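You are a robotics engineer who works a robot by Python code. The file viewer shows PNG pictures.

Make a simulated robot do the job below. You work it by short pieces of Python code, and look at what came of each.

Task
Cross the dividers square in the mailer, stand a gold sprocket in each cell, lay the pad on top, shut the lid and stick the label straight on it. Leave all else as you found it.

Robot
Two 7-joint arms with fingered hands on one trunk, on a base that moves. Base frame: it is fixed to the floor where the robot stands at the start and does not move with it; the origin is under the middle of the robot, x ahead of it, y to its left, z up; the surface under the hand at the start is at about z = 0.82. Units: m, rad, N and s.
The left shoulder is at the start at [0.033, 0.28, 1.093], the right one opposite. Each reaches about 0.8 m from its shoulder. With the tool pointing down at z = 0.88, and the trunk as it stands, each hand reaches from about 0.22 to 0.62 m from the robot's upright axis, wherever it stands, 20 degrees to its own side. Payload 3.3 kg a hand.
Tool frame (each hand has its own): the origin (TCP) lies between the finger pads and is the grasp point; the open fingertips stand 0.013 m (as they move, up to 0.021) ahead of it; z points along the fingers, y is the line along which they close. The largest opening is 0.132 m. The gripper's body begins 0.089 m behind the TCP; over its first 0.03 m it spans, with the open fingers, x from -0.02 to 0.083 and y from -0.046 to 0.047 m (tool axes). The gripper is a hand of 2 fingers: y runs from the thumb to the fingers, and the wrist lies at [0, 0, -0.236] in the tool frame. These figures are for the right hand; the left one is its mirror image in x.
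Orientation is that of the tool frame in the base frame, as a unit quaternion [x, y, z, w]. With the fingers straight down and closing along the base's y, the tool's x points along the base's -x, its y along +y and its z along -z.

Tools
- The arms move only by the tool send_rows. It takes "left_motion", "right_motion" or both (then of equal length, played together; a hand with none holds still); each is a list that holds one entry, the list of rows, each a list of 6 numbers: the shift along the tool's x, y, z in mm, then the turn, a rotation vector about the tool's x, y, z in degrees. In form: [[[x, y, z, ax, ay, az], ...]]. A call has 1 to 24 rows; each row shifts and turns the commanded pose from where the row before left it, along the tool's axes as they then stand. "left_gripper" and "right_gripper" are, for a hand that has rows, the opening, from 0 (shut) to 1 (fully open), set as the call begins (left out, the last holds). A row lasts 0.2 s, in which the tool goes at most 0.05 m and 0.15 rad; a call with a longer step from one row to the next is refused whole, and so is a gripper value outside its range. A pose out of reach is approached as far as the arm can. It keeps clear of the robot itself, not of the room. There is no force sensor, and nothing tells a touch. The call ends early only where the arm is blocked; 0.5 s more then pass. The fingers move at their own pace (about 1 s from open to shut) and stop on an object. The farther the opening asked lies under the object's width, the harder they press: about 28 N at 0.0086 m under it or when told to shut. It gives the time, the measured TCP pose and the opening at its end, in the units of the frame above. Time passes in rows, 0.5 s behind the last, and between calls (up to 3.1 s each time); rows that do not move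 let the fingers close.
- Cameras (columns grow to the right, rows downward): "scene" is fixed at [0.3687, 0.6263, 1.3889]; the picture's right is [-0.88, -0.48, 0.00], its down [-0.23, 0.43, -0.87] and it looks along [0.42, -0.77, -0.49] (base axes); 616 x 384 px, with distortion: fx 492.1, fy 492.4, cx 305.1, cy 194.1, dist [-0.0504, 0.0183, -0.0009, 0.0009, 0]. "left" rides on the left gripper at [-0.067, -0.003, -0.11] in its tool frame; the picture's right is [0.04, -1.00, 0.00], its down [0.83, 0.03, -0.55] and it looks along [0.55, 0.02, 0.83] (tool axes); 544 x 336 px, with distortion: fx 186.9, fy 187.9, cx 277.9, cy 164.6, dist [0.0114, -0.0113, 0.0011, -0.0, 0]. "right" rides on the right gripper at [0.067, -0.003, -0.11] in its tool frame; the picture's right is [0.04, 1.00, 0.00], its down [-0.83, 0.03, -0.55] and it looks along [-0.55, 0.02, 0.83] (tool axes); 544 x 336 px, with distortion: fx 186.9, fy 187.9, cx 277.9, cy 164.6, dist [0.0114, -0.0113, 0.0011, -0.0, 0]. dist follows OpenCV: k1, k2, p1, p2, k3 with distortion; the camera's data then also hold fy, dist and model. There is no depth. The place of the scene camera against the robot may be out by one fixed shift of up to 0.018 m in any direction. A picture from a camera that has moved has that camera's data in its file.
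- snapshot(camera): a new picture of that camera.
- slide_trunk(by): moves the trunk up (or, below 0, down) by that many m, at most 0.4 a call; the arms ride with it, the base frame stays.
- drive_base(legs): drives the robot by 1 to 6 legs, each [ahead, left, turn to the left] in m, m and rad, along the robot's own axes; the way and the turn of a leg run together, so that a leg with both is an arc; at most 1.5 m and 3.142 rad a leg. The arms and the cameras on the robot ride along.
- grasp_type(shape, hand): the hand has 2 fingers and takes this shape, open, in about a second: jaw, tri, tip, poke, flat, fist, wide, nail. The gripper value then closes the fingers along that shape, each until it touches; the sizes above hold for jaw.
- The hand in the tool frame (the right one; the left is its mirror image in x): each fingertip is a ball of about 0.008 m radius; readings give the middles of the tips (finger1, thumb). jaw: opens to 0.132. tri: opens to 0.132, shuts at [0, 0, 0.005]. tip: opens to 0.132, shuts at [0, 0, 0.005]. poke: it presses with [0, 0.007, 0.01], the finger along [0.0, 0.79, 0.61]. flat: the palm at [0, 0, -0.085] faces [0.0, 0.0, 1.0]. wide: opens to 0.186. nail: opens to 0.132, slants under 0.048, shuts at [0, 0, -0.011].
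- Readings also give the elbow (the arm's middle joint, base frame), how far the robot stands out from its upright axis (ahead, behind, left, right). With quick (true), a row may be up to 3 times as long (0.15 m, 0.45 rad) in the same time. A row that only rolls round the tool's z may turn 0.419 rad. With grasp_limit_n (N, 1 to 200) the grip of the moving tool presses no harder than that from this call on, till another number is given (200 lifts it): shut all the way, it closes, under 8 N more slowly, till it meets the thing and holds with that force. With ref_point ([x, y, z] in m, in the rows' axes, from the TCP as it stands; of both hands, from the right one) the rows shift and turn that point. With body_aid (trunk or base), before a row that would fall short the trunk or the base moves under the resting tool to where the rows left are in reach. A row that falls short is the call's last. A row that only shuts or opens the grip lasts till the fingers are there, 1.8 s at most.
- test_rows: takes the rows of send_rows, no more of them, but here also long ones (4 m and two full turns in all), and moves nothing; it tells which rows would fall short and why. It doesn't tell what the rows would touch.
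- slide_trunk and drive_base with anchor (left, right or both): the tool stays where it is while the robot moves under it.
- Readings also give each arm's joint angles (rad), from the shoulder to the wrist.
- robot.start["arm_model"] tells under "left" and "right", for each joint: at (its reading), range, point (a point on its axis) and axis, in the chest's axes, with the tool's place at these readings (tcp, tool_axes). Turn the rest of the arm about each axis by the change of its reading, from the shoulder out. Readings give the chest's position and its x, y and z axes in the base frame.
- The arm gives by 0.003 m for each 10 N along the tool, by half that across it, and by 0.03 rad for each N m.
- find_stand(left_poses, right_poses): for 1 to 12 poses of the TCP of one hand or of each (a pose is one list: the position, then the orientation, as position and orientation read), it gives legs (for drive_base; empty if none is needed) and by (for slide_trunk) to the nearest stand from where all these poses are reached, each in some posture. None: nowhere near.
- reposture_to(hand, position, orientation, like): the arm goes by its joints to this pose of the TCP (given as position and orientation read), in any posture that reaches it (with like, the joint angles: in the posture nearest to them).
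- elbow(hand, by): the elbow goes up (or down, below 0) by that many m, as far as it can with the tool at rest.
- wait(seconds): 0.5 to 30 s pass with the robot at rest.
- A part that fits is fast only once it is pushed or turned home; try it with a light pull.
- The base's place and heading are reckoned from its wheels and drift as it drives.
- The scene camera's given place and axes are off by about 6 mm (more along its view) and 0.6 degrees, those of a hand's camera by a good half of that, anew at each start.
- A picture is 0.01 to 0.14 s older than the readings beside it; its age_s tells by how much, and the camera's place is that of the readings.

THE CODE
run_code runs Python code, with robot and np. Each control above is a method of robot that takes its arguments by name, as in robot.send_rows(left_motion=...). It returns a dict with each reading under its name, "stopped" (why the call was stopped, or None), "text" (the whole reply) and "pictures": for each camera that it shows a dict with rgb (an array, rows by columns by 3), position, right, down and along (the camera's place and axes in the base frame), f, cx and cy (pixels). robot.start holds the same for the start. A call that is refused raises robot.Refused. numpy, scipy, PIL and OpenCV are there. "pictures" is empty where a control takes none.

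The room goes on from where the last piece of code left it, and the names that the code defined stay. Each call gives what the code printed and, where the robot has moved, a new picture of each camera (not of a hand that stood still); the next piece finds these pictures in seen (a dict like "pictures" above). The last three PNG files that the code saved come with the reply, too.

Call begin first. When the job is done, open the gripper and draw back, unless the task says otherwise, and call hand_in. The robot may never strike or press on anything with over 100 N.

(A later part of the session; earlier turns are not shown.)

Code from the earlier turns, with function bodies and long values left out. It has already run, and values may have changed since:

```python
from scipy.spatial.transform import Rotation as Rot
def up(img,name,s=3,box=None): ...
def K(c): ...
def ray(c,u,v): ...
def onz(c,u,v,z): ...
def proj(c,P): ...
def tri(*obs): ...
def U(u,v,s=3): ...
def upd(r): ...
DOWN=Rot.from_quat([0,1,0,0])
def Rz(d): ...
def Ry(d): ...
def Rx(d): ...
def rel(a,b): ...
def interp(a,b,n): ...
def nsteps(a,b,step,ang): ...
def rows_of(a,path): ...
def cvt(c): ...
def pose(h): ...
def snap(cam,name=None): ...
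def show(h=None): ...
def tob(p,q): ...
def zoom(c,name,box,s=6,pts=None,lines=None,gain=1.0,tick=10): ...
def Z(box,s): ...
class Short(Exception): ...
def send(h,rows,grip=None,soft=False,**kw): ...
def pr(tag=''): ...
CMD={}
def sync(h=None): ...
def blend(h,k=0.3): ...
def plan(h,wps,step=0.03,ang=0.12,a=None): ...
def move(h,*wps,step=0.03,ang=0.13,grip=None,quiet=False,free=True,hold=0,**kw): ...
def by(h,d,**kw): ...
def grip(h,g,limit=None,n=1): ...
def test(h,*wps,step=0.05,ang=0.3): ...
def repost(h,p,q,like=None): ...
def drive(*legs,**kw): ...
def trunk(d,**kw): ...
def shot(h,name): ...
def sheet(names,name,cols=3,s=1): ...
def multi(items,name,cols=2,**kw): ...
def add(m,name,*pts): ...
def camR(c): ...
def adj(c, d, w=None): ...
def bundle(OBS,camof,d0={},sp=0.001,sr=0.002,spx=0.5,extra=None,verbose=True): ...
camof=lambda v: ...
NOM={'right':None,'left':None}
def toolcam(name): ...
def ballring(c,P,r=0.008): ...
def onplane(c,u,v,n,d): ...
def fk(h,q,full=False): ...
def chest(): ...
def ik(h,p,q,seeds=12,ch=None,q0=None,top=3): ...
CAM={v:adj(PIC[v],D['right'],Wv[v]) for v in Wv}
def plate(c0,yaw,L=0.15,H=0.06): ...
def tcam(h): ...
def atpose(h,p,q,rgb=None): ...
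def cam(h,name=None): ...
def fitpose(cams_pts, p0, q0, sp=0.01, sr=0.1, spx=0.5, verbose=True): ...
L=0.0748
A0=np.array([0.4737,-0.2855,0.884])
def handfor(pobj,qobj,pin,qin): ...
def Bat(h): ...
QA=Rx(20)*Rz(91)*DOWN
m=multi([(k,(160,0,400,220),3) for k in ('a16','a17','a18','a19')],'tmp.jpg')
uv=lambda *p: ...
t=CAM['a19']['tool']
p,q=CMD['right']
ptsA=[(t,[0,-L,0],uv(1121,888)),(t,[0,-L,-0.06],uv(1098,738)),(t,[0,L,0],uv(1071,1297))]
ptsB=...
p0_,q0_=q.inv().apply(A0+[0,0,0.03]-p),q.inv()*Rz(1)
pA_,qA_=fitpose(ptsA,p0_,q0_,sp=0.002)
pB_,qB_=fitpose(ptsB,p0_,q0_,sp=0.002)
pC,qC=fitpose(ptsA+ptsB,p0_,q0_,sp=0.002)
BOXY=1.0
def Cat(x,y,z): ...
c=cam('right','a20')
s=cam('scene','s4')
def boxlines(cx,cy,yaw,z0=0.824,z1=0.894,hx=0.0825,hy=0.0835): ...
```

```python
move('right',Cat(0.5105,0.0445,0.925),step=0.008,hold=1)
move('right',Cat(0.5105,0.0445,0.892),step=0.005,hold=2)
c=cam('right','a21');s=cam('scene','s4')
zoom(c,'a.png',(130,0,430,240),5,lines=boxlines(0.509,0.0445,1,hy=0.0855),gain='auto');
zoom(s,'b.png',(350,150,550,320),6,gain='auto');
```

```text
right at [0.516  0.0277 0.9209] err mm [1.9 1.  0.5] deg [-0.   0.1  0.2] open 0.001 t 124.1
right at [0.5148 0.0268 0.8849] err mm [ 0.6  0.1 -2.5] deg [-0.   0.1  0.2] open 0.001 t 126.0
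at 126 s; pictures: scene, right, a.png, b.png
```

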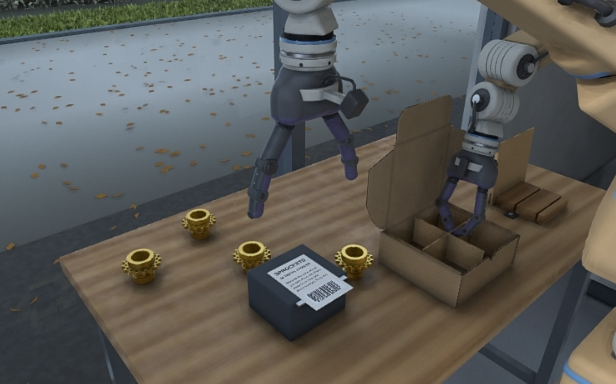

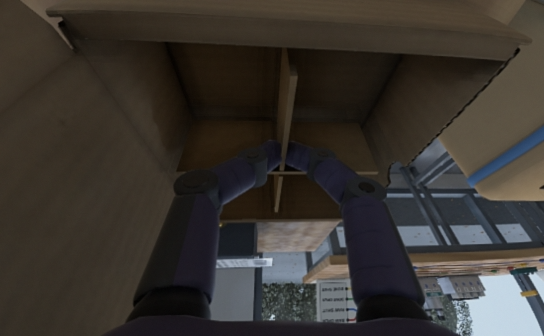

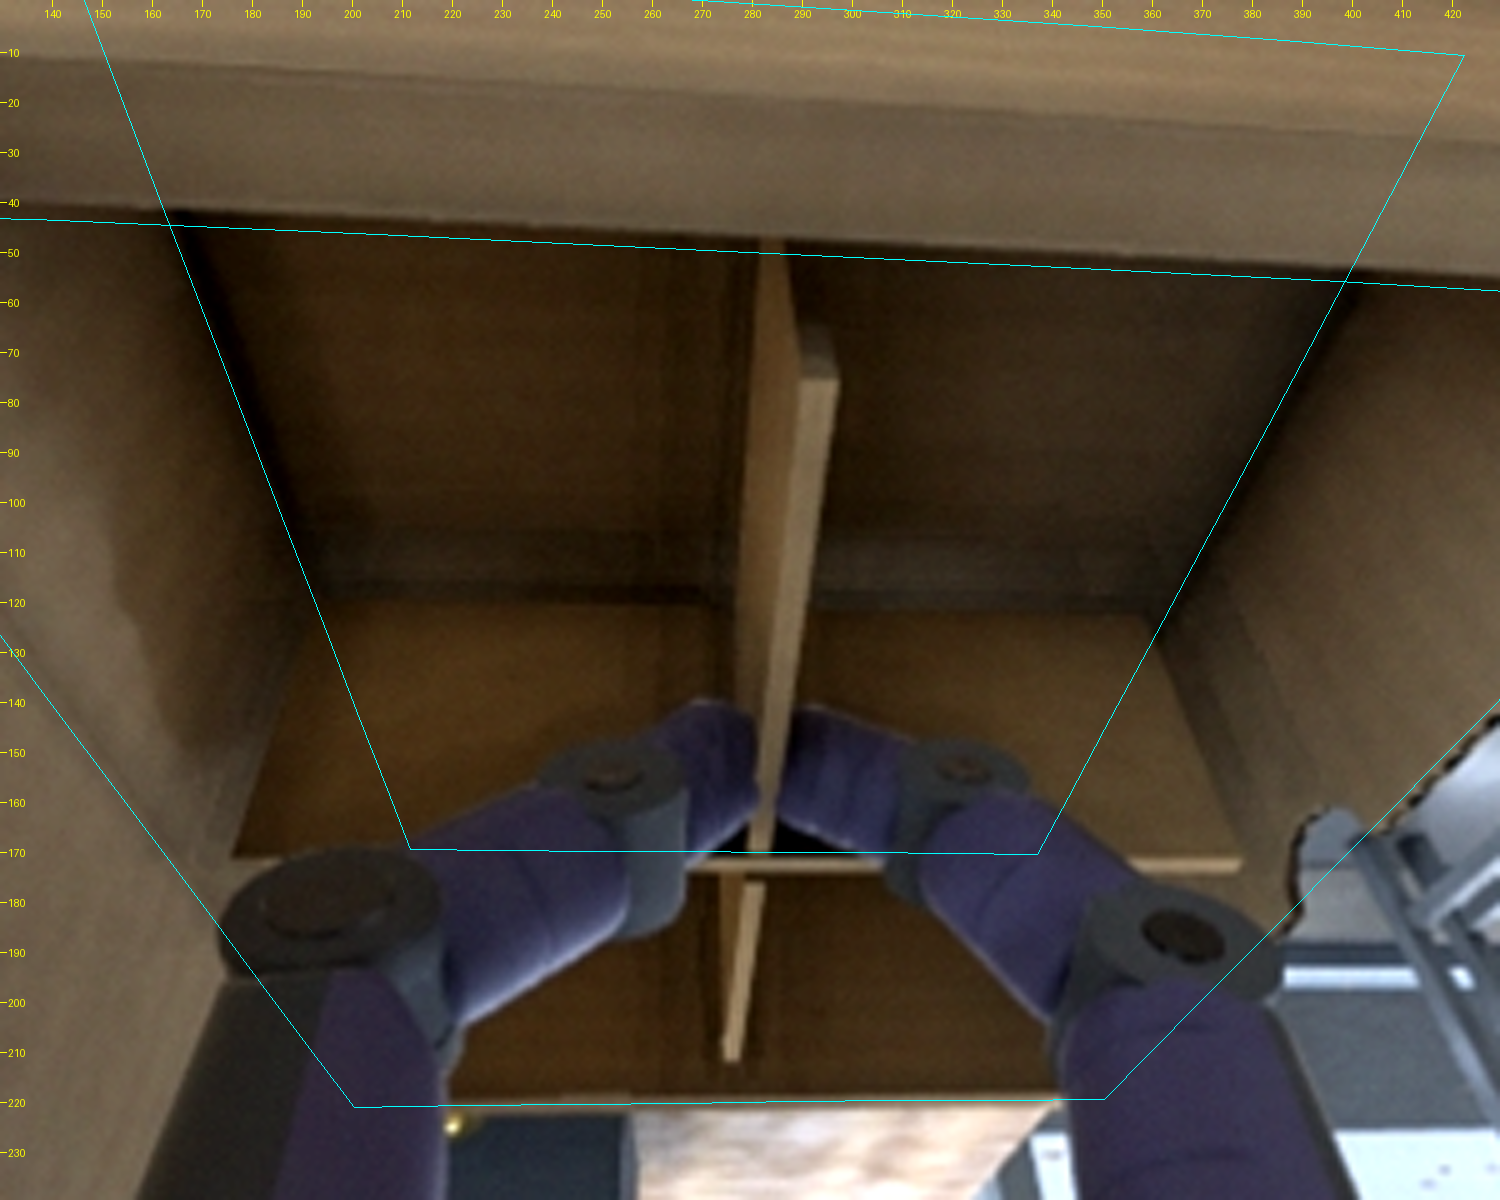

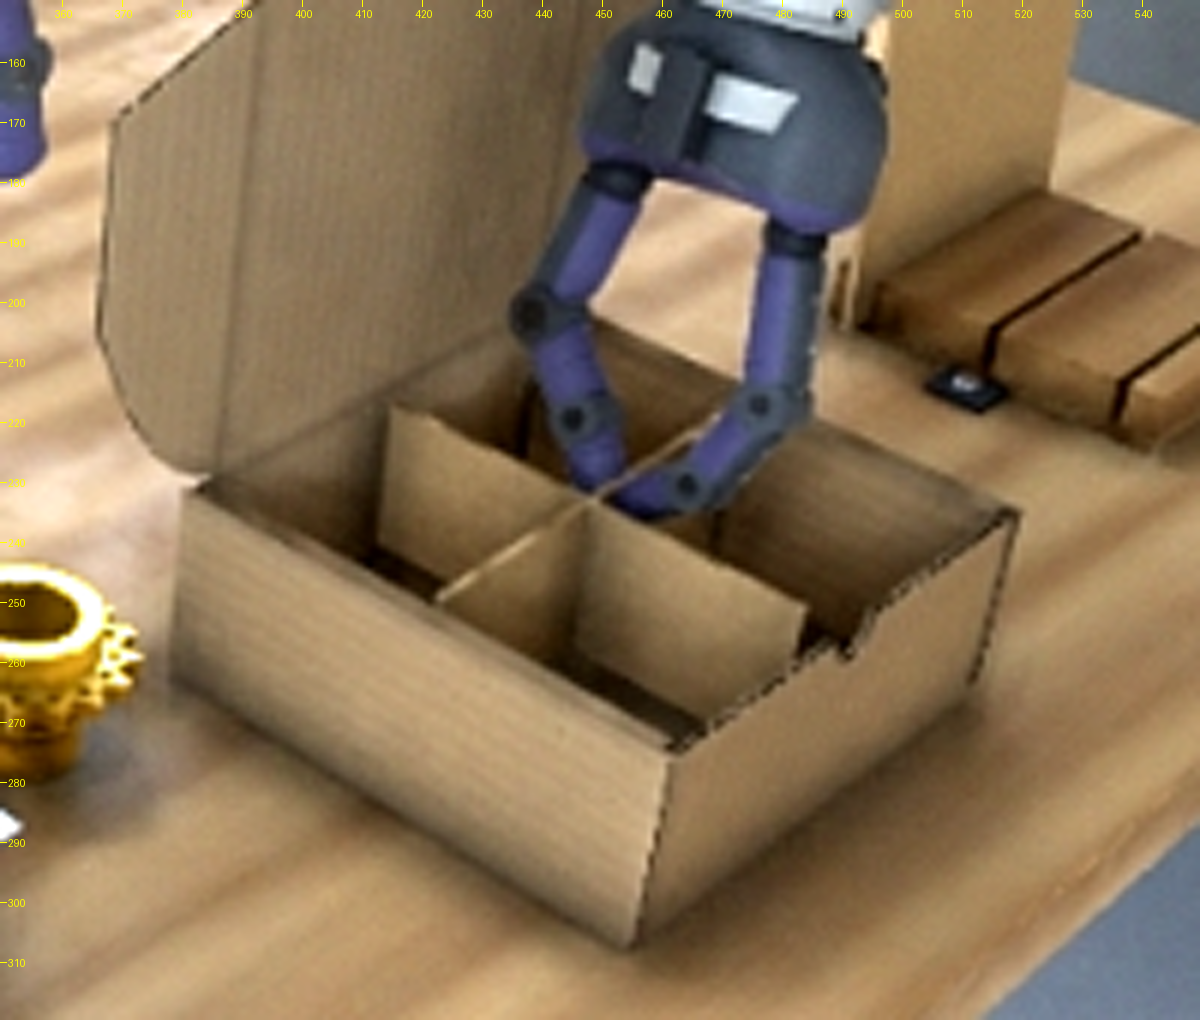

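```python
move('right',Cat(0.5105,0.0445,0.886),step=0.002,hold=2,free=False)
c=cam('right','a21')
grip('right',0.14,n=2)
c=cam('right','a22')
by('right',[0,-0.008,0.04],step=0.01)
move('right',([0.49,-0.01,0.98],Rx(10)*Rz(91)*DOWN),hold=1)
c=cam('right','a23')
move('right',([0.48,0.0,0.99],Rx(8)*Rz(45)*DOWN),([0.48,0.03,0.98],Rx(8)*Rz(1)*DOWN),grip=1,hold=2)
c=cam('right','a24');s=cam('scene','s4')
multi([('a21',(160,20,400,230),3),('a22',(160,20,400,230),3),('a23',(160,0,400,210),3)],'b.png',gain='auto');
zoom(c,'a.png',(140,20,420,240),5,lines=boxlines(0.509,0.0445,1,hy=0.0855),gain='auto');
```

```text
right at [0.5136 0.0264 0.88  ] err mm [-0.5 -0.3 -1.4] deg [-0.   0.1  0.2] open 0.001 t 127.1
right open 0.0181 tips [[0.0002, 0.0183, 0.0057], [-0.0002, -0.0178, 0.0056]]
right at [0.5131 0.0173 0.9214] err mm [-1.1 -1.4 -0. ] deg [-0.1 -0.  -0. ] open 0.0175 t 129.7
right at [ 0.4902 -0.0102  0.9814] err mm [ 0.2 -0.2  1.4] deg [-0.  -0.2  0.1] open 0.0175 t 130.9
right at [0.4801 0.0291 0.9808] err mm [ 0.1 -0.9  0.8] deg [-0.1  0.3 -0.2] open 0.1317 t 134.0
at 134 s; pictures: scene, right, b.png, a.png
```

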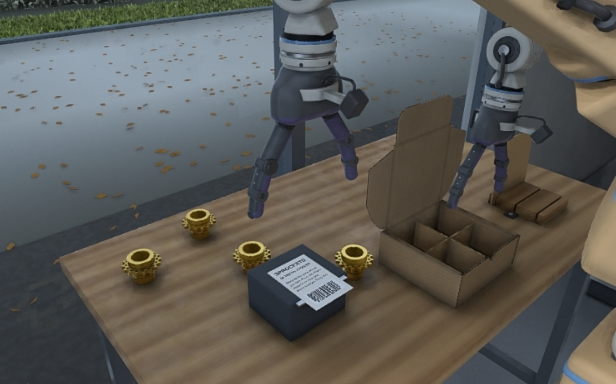

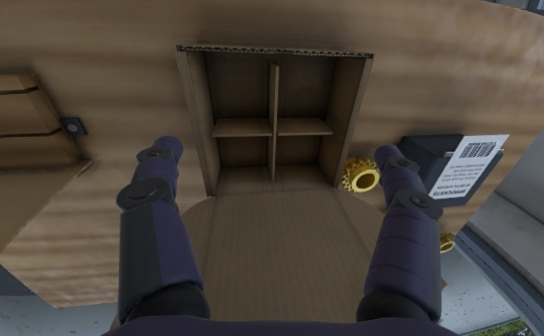

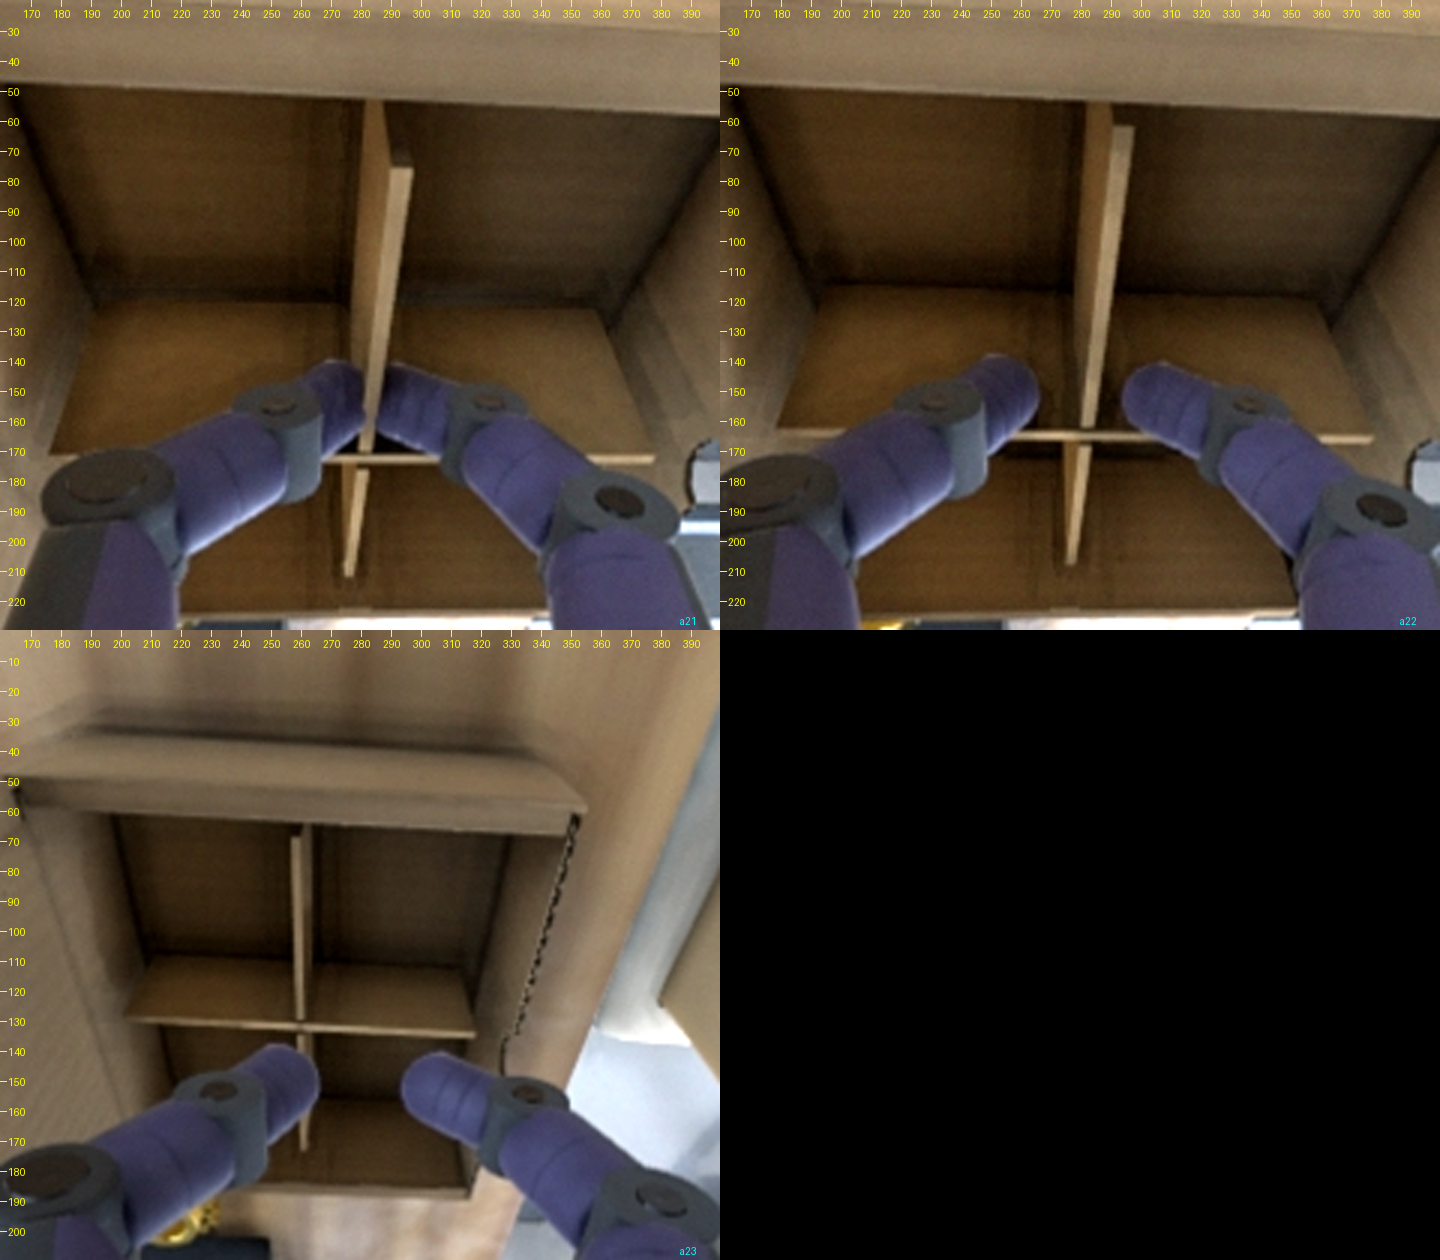

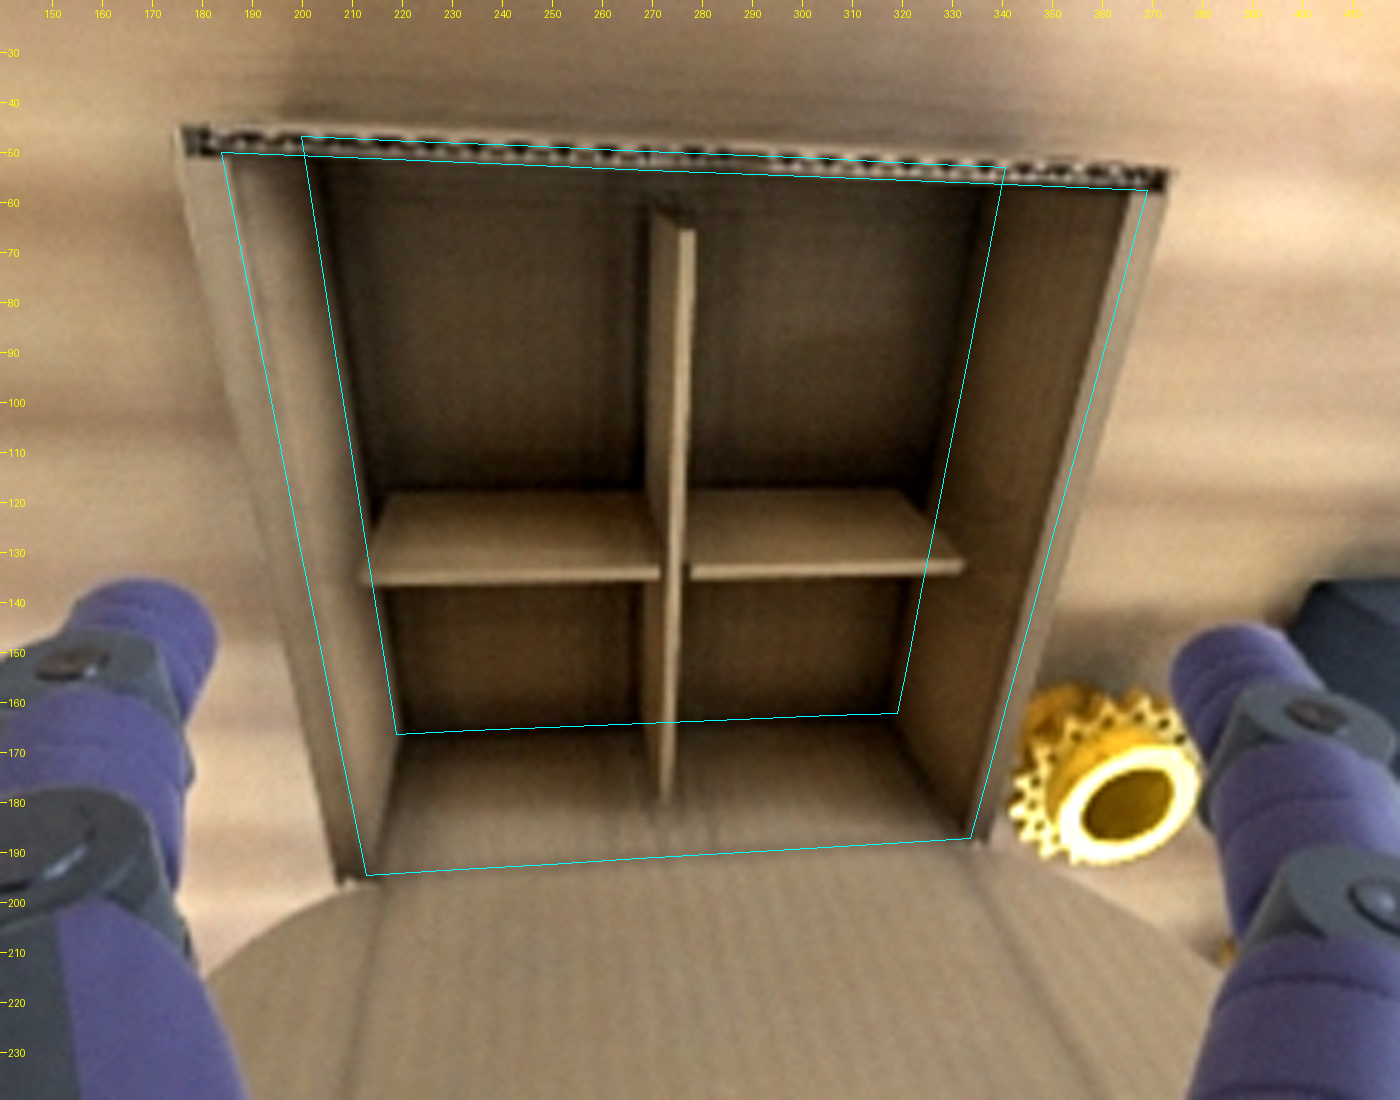

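```python
m=multi([('a21',(160,20,400,230),3),('a22',(160,20,400,230),3),('a23',(160,0,400,210),3)],'tmp.jpg')
z=Z((140,20),5)
def T(*obs): return tri(*[(CAM[o[0]],o[1],o[2]) for o in obs])
E={}
for n,a,b,c_ in [('Ar',(361,578),(297,836),(1123,127)),('Al',(964,564),(304,1151),(1071,565)),('Bb',(665,803),(124,1016),(776,431)),('Bf',(687,230),(476,1035),(1373,440))]:
    E[n],e=T(('a24',)+z(*a),m(*b),m(*c_)); print(n,E[n],e)
ang=lambda a,b:np.degrees(np.arctan2(*(b-a)[1::-1]))
print('A yaw',ang(E['Ar'],E['Al'])-90,'B yaw',ang(E['Bf'],E['Bb']),'centre',(E['Ar']+E['Al'])/2,(E['Bf']+E['Bb'])/2)
for n,p in dict(oFR=(176,127),oFL=(1176,170),iFR=(228,157),iFL=(1133,191),iBR=(378,877),iBL=(962,840),oBR=(338,884),oBL=(990,841)).items(): print(n,onz(CAM['a24'],*z(*p),0.8925))
print(T(('a24',)+z(176,127),m(588,805)),T(('a24',)+z(1176,170),m(472,1198)))
```

```text
Ar [ 0.5118 -0.0328  0.881 ] [0.0008, 0.0004, 0.0008]
Al [0.5089 0.1154 0.8815] [0.0001, 0.0002, 0.0003]
Bb [0.5847 0.0425 0.879 ] [0.0002, 0.0003, 0.0006]
Bf [0.4368 0.0396 0.8811] [0.0006, 0.0002, 0.0008]
A yaw 1.1174934613155187 B yaw 1.1101393113778564 centre [0.5104 0.0413 0.8812] [0.5108 0.0411 0.8801]
oFR [ 0.4247 -0.0493  0.8925]
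oFL [0.4213 0.1342 0.8925]
iFR [ 0.4287 -0.0418  0.8925]
iFL [0.4253 0.1265 0.8925]
iBR [ 0.595  -0.0369  0.8925]
iBL [0.5919 0.1297 0.8925]
oBR [ 0.5968 -0.0475  0.8925]
oBL [0.5928 0.1387 0.8925]
(array([ 0.4244, -0.0499,  0.8915]), [0.0004, 0.0004]) (array([0.4208, 0.1342, 0.8918]), [0.0006, 0.0006])
at 134 s; pictures: none, as the robot has not moved
```

```python
move('right',([0.49,0.0,0.98],Rx(10)*Rz(50)*DOWN),([0.505,0.005,0.95],QA),grip=0.14)
move('right',([0.5122,0.014,0.90],QA),([0.5122,0.022,0.875],QA),step=0.01,hold=2)
c=cam('right','a21')
grip('right',0.0,n=2)
by('right',[0,0,0.002],free=False); by('right',[0,0.003,0],hold=1,free=False); by('right',[0,0,-0.002],hold=1,free=False)
c=cam('right','a22')
grip('right',0.14,n=2)
by('right',[0,-0.008,0.04],step=0.01)
move('right',([0.49,-0.01,0.98],Rx(10)*Rz(91)*DOWN),hold=1)
c=cam('right','a23')
move('right',([0.48,0.0,0.99],Rx(8)*Rz(45)*DOWN),([0.48,0.03,0.98],Rx(8)*Rz(1)*DOWN),grip=1,hold=2)
c=cam('right','a24')
m=multi([('a21',(160,20,400,230),3),('a22',(160,20,400,230),3),('a23',(160,0,400,210),3)],'b.png',gain='auto');
def crosslines(cx,cy,yaw,z=0.8808,L=0.074):
    R=Rz(yaw); f=lambda x,y:np.array([cx,cy,z])+R.apply([x,y,0]); return [[f(-L,0),f(L,0)],[f(0,-L),f(0,L)]]
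zoom(c,'a.png',(140,20,420,240),5,lines=boxlines(0.510,0.0442,1.07,z0=0.82,z1=0.8917,hx=0.0833,hy=0.0837)[1:]+crosslines(0.5105,0.0442,1.07),gain='auto');
```

```text
right at [0.5045 0.0049 0.9514] err mm [-0.5 -0.1  1.4] deg [-0.1 -0.1  0.3] open 0.0199 t 137.1
right at [0.5122 0.0226 0.8746] err mm [-0.   0.6 -0.4] deg [-0.1 -0.   0.1] open 0.0199 t 139.3
right open 0.001 tips [[0.0002, 0.0082, 0.0041], [0.0002, -0.0041, 0.0033]]
right at [0.5112 0.0235 0.877 ] err mm [-0.9  1.3  0.1] deg [ 0.  -0.1  0.1] open 0.001 t 141.5
right at [0.5117 0.027  0.8761] err mm [-0.5  1.8 -0.8] deg [-0.1 -0.   0.1] open 0.001 t 142.0
right at [0.5127 0.0271 0.8746] err mm [ 0.5  1.9 -0.3] deg [-0.1 -0.   0.1] open 0.001 t 142.6
right open 0.0184 tips [[-0.0003, 0.0169, 0.0049], [0.0002, -0.0171, 0.0048]]
right at [0.5099 0.016  0.9153] err mm [-2.3 -1.2  0.4] deg [-0.  -0.2  0.1] open 0.0182 t 145.4
right at [ 0.49   -0.0059  0.9817] err mm [0.  4.1 1.7] deg [-0.1 -0.   0.1] open 0.0181 t 146.7
right at [0.48   0.0293 0.9791] err mm [-0.  -0.7 -0.9] deg [-0.1  0.3  0.2] open 0.1318 t 149.8
at 150 s; pictures: scene, b.png, a.png
```

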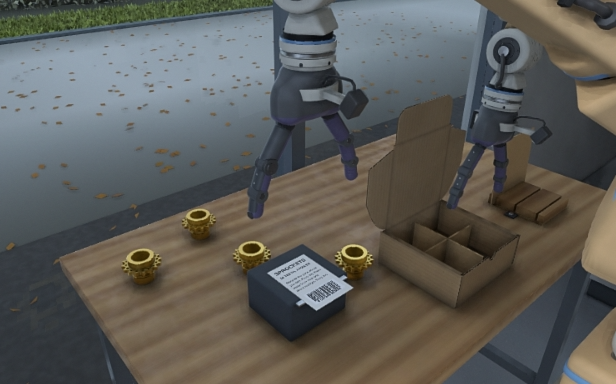

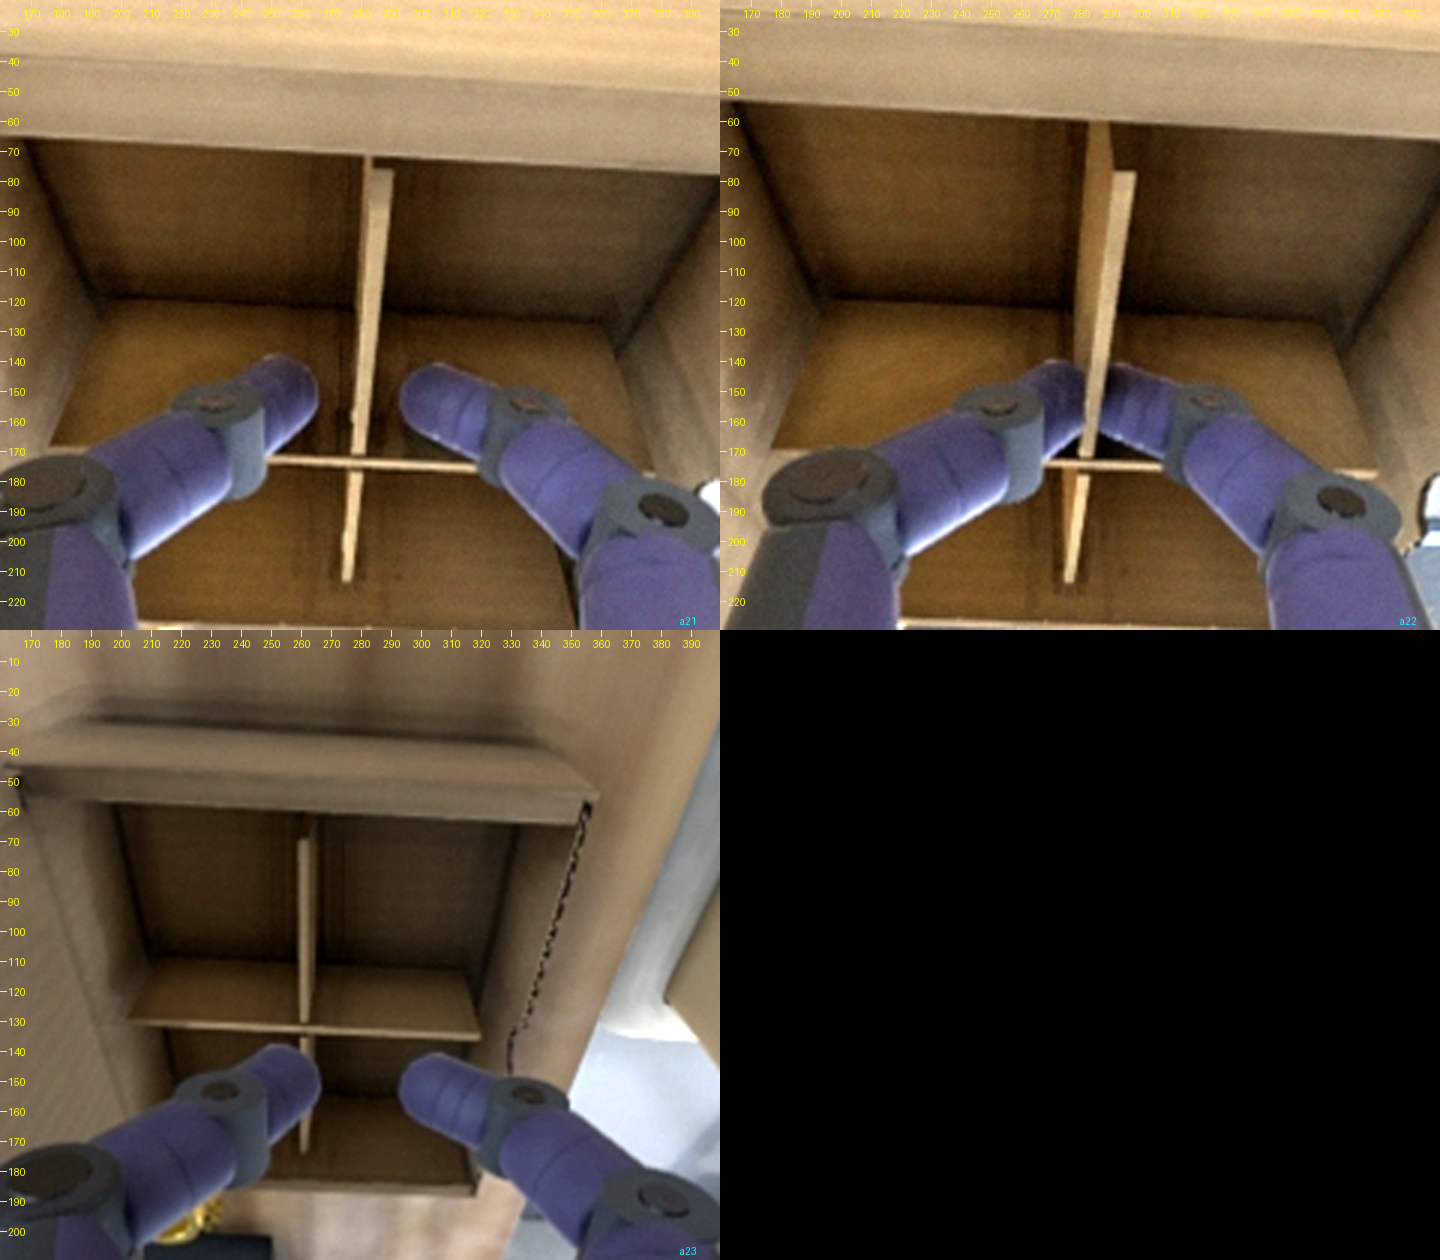

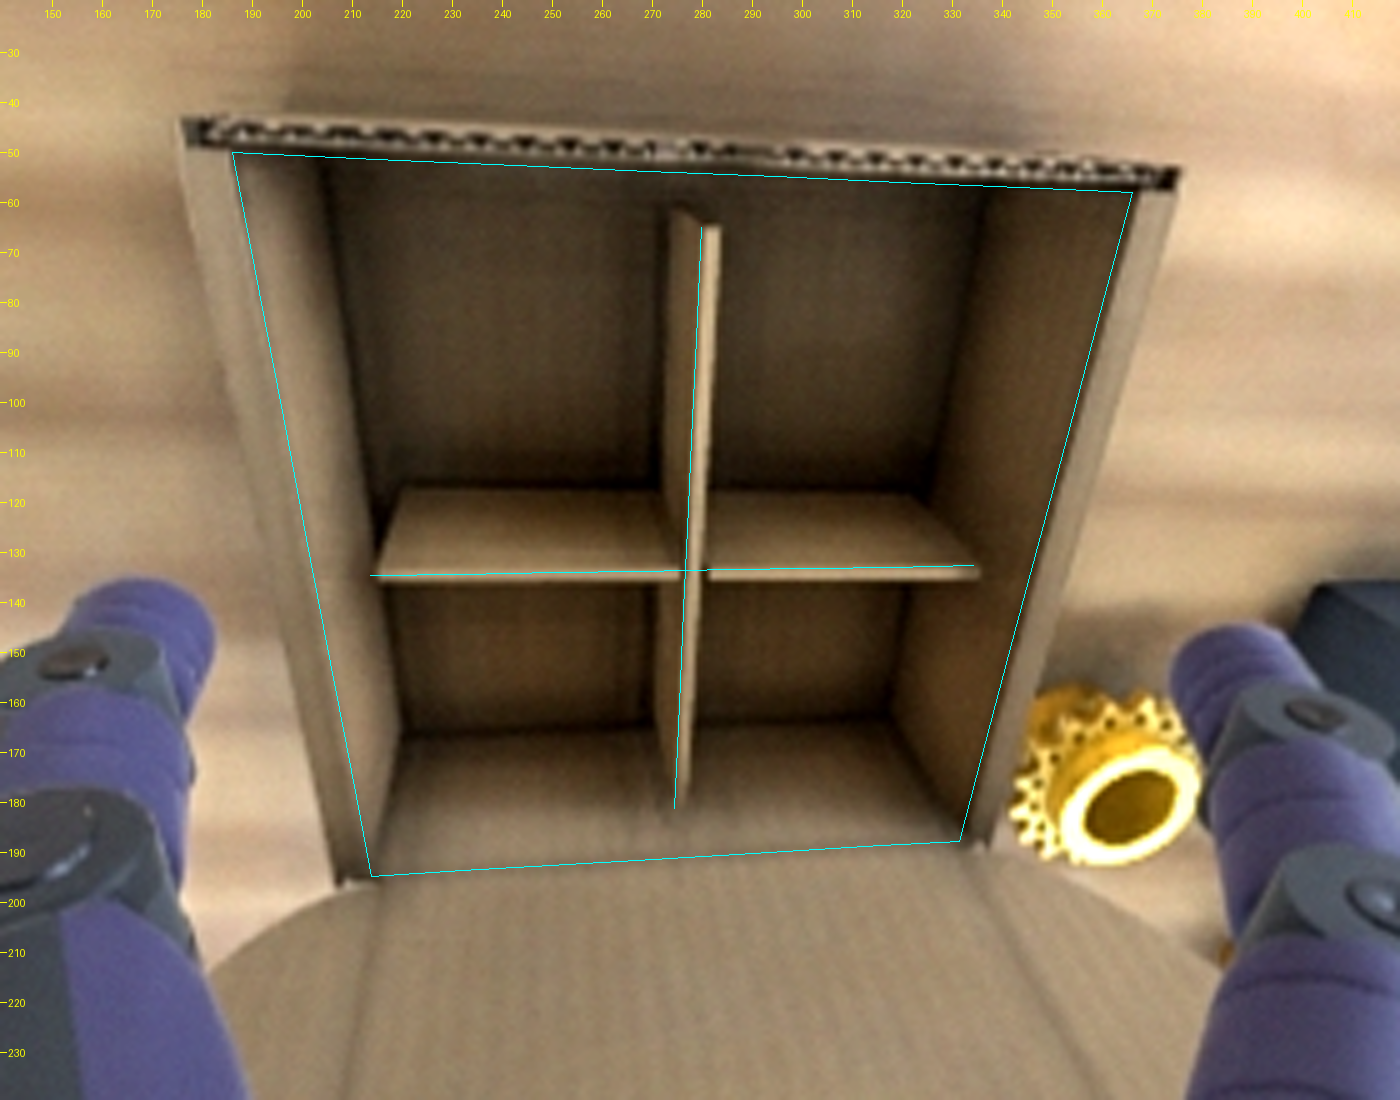

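```python
move('right',([0.44,-0.12,1.03],DOWN),([0.42,-0.28,1.05],DOWN))
n=dict(NOM['right']); 
cs=[toolcam('b1'),toolcam('l3')]
n['position']=np.array([-0.0674,-0.0025,-0.1103]); n['right'],n['down'],n['along']=Rot.from_matrix([camR(c) for c in cs]).mean().as_matrix().T
NOM['left']=n; print([c['position'] for c in cs],n['right'],n['down'],n['along'])
LD=Rz(180)*DOWN
move('left',([0.507,0.384,1.10],LD),hold=1); cam('left','b2')
for n_,p,q in [('b3',[0.62,0.36,1.0],Ry(-10)*LD),('b4',[0.56,0.30,0.97],Rz(-60)*LD),('b5',[0.50,0.22,0.97],LD),('b6',[0.46,0.12,0.99],Rx(-8)*LD),('b7',[0.47,0.25,0.98],Rz(45)*LD),('b8',[0.46,0.36,0.95],LD)]:
    if test('left',(p,q)):
        move('left',(p,q),hold=2); cam('left',n_)
sheet(['b%d'%i for i in range(2,9)],'a.png')
```

```text
right at [ 0.4203 -0.2797  1.0467] err mm [ 0.3  0.3 -3.3] deg [ 0.  -0.1  0.3] open 0.1318 t 153.2
[array([-0.0681, -0.0043, -0.1088]), array([-0.0663, -0.0019, -0.1093])] [ 0.0408 -0.9992  0.0001] [ 0.8321  0.0339 -0.5535] [0.5531 0.0226 0.8328]
left at [0.506  0.384  1.1005] err mm [-1.  -0.   0.5] deg [ 0.1  0.1 -0.2] open 0.1322 t 153.7
every row is in reach
left at [0.6211 0.3591 1.0007] err mm [ 1.1 -0.9  0.7] deg [ 0.2 -0.1  0.3] open 0.1322 t 156.2
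every row is in reach
left at [0.5593 0.3005 0.9704] err mm [-0.7  0.5  0.4] deg [ 0.1 -0.3  0.1] open 0.1322 t 158.7
every row is in reach
left at [0.4995 0.2187 0.9711] err mm [-0.5 -1.3  1.1] deg [-0.1 -0.  -0.3] open 0.1322 t 161.3
every row is in reach
left at [0.4612 0.1222 0.9902] err mm [1.2 2.2 0.2] deg [-0.1  0.1 -0. ] open 0.1322 t 163.5
every row is in reach
left at [0.4674 0.2488 0.9793] err mm [-2.6 -1.2 -0.7] deg [-0.2  0.   0. ] open 0.1322 t 166.0
every row is in reach
left at [0.4602 0.3604 0.951 ] err mm [0.2 0.4 1. ] deg [-0.3 -0.2  0.3] open 0.1322 t 168.2
at 168 s; pictures: scene, right, left, a.png
```

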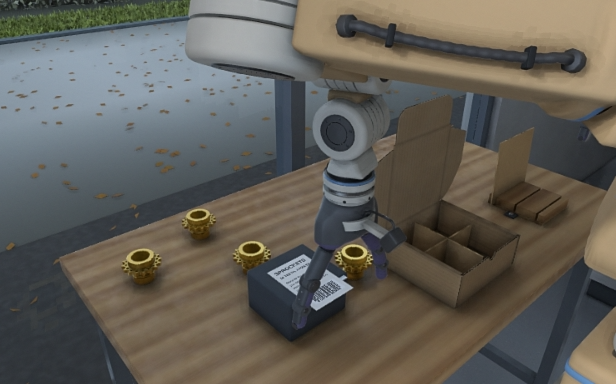

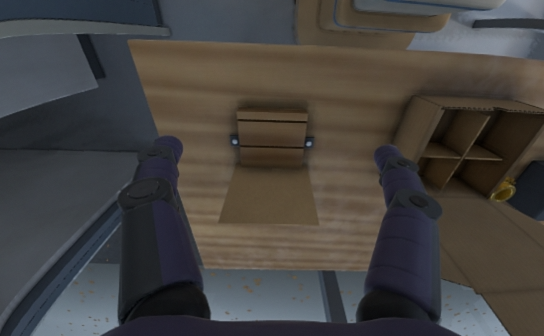

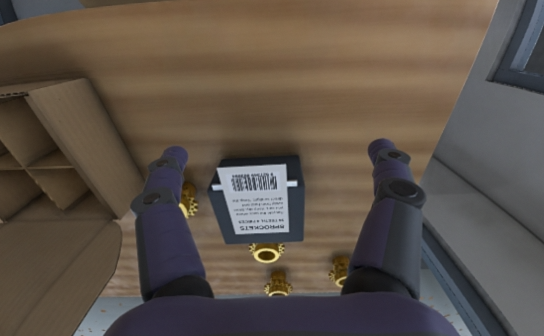

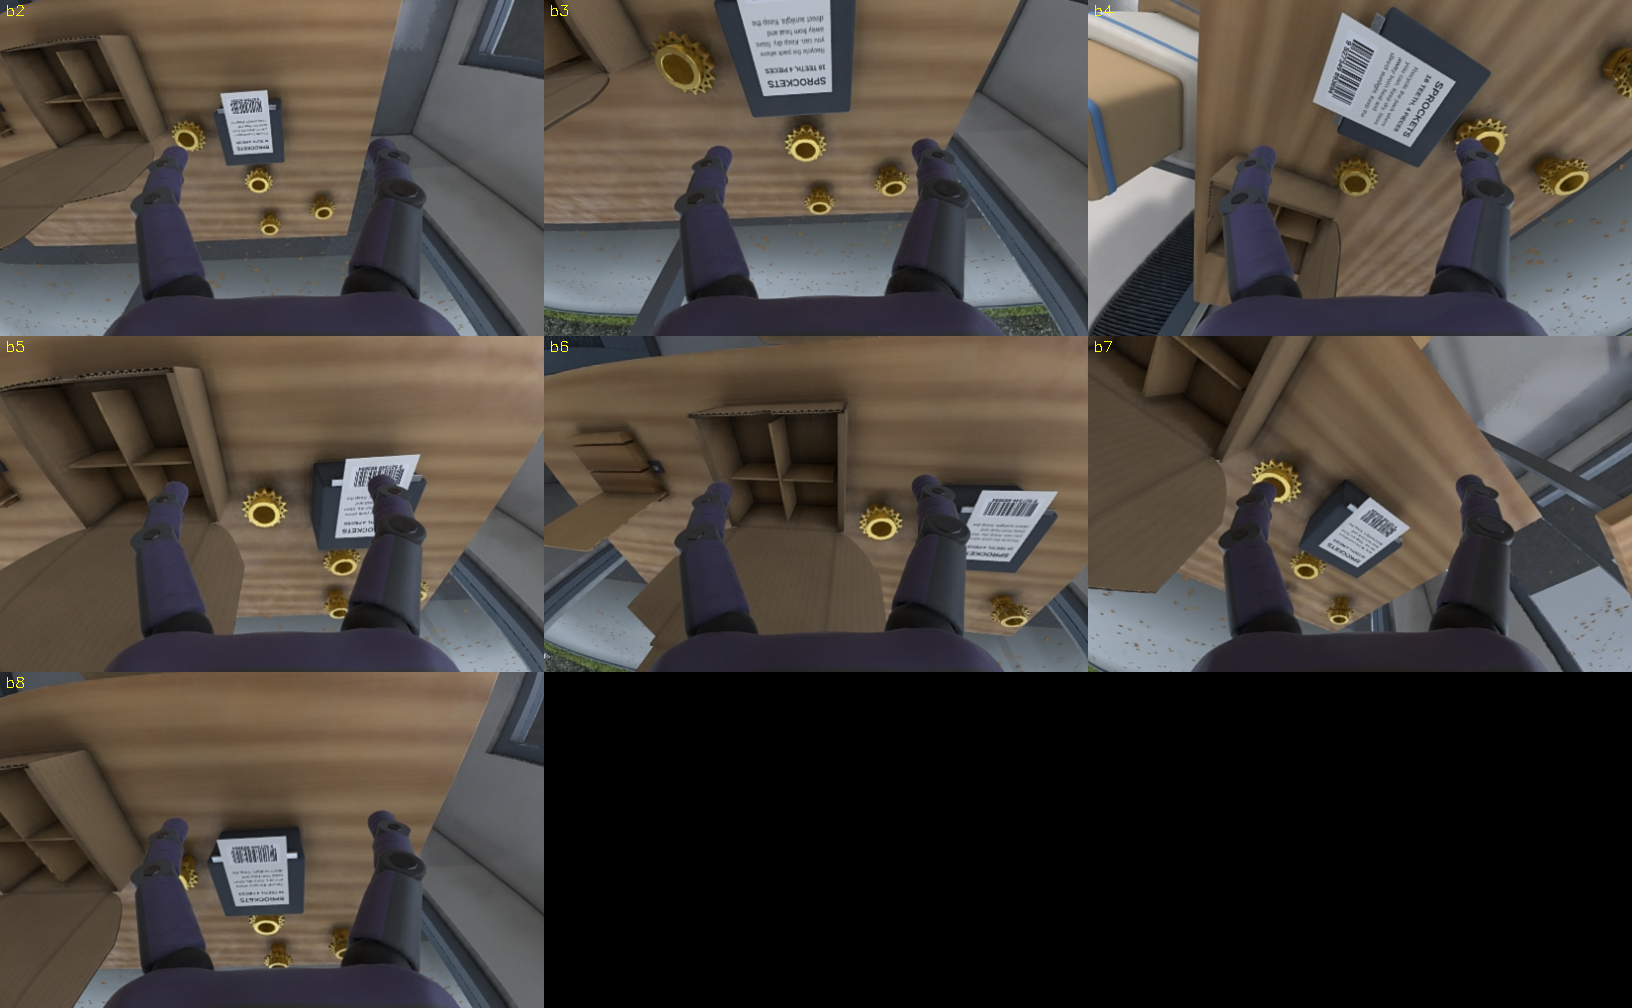

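```python
m1=multi([('b2',(160,75,360,245),4),('b3',(100,0,370,230),3),('b4',(210,0,510,210),2.6),('b5',(230,105,430,295),4)],'a.png',gain=1.4)
m2=multi([('b6',(300,135,520,305),3.6),('b7',(150,110,350,300),3.6),('b8',(170,140,370,305),4),('b6',(130,50,330,215),4)],'b.png',gain=1.4)
m3=multi([('b5',(0,15,250,205),3),('b2',(0,20,200,170),4),('s2',(110,190,390,345),2.8),('s4',(355,85,535,315),2.6)],'c.png',gain=1.4)
```

```text
at 168 s; pictures: a.png, b.png, c.png
```

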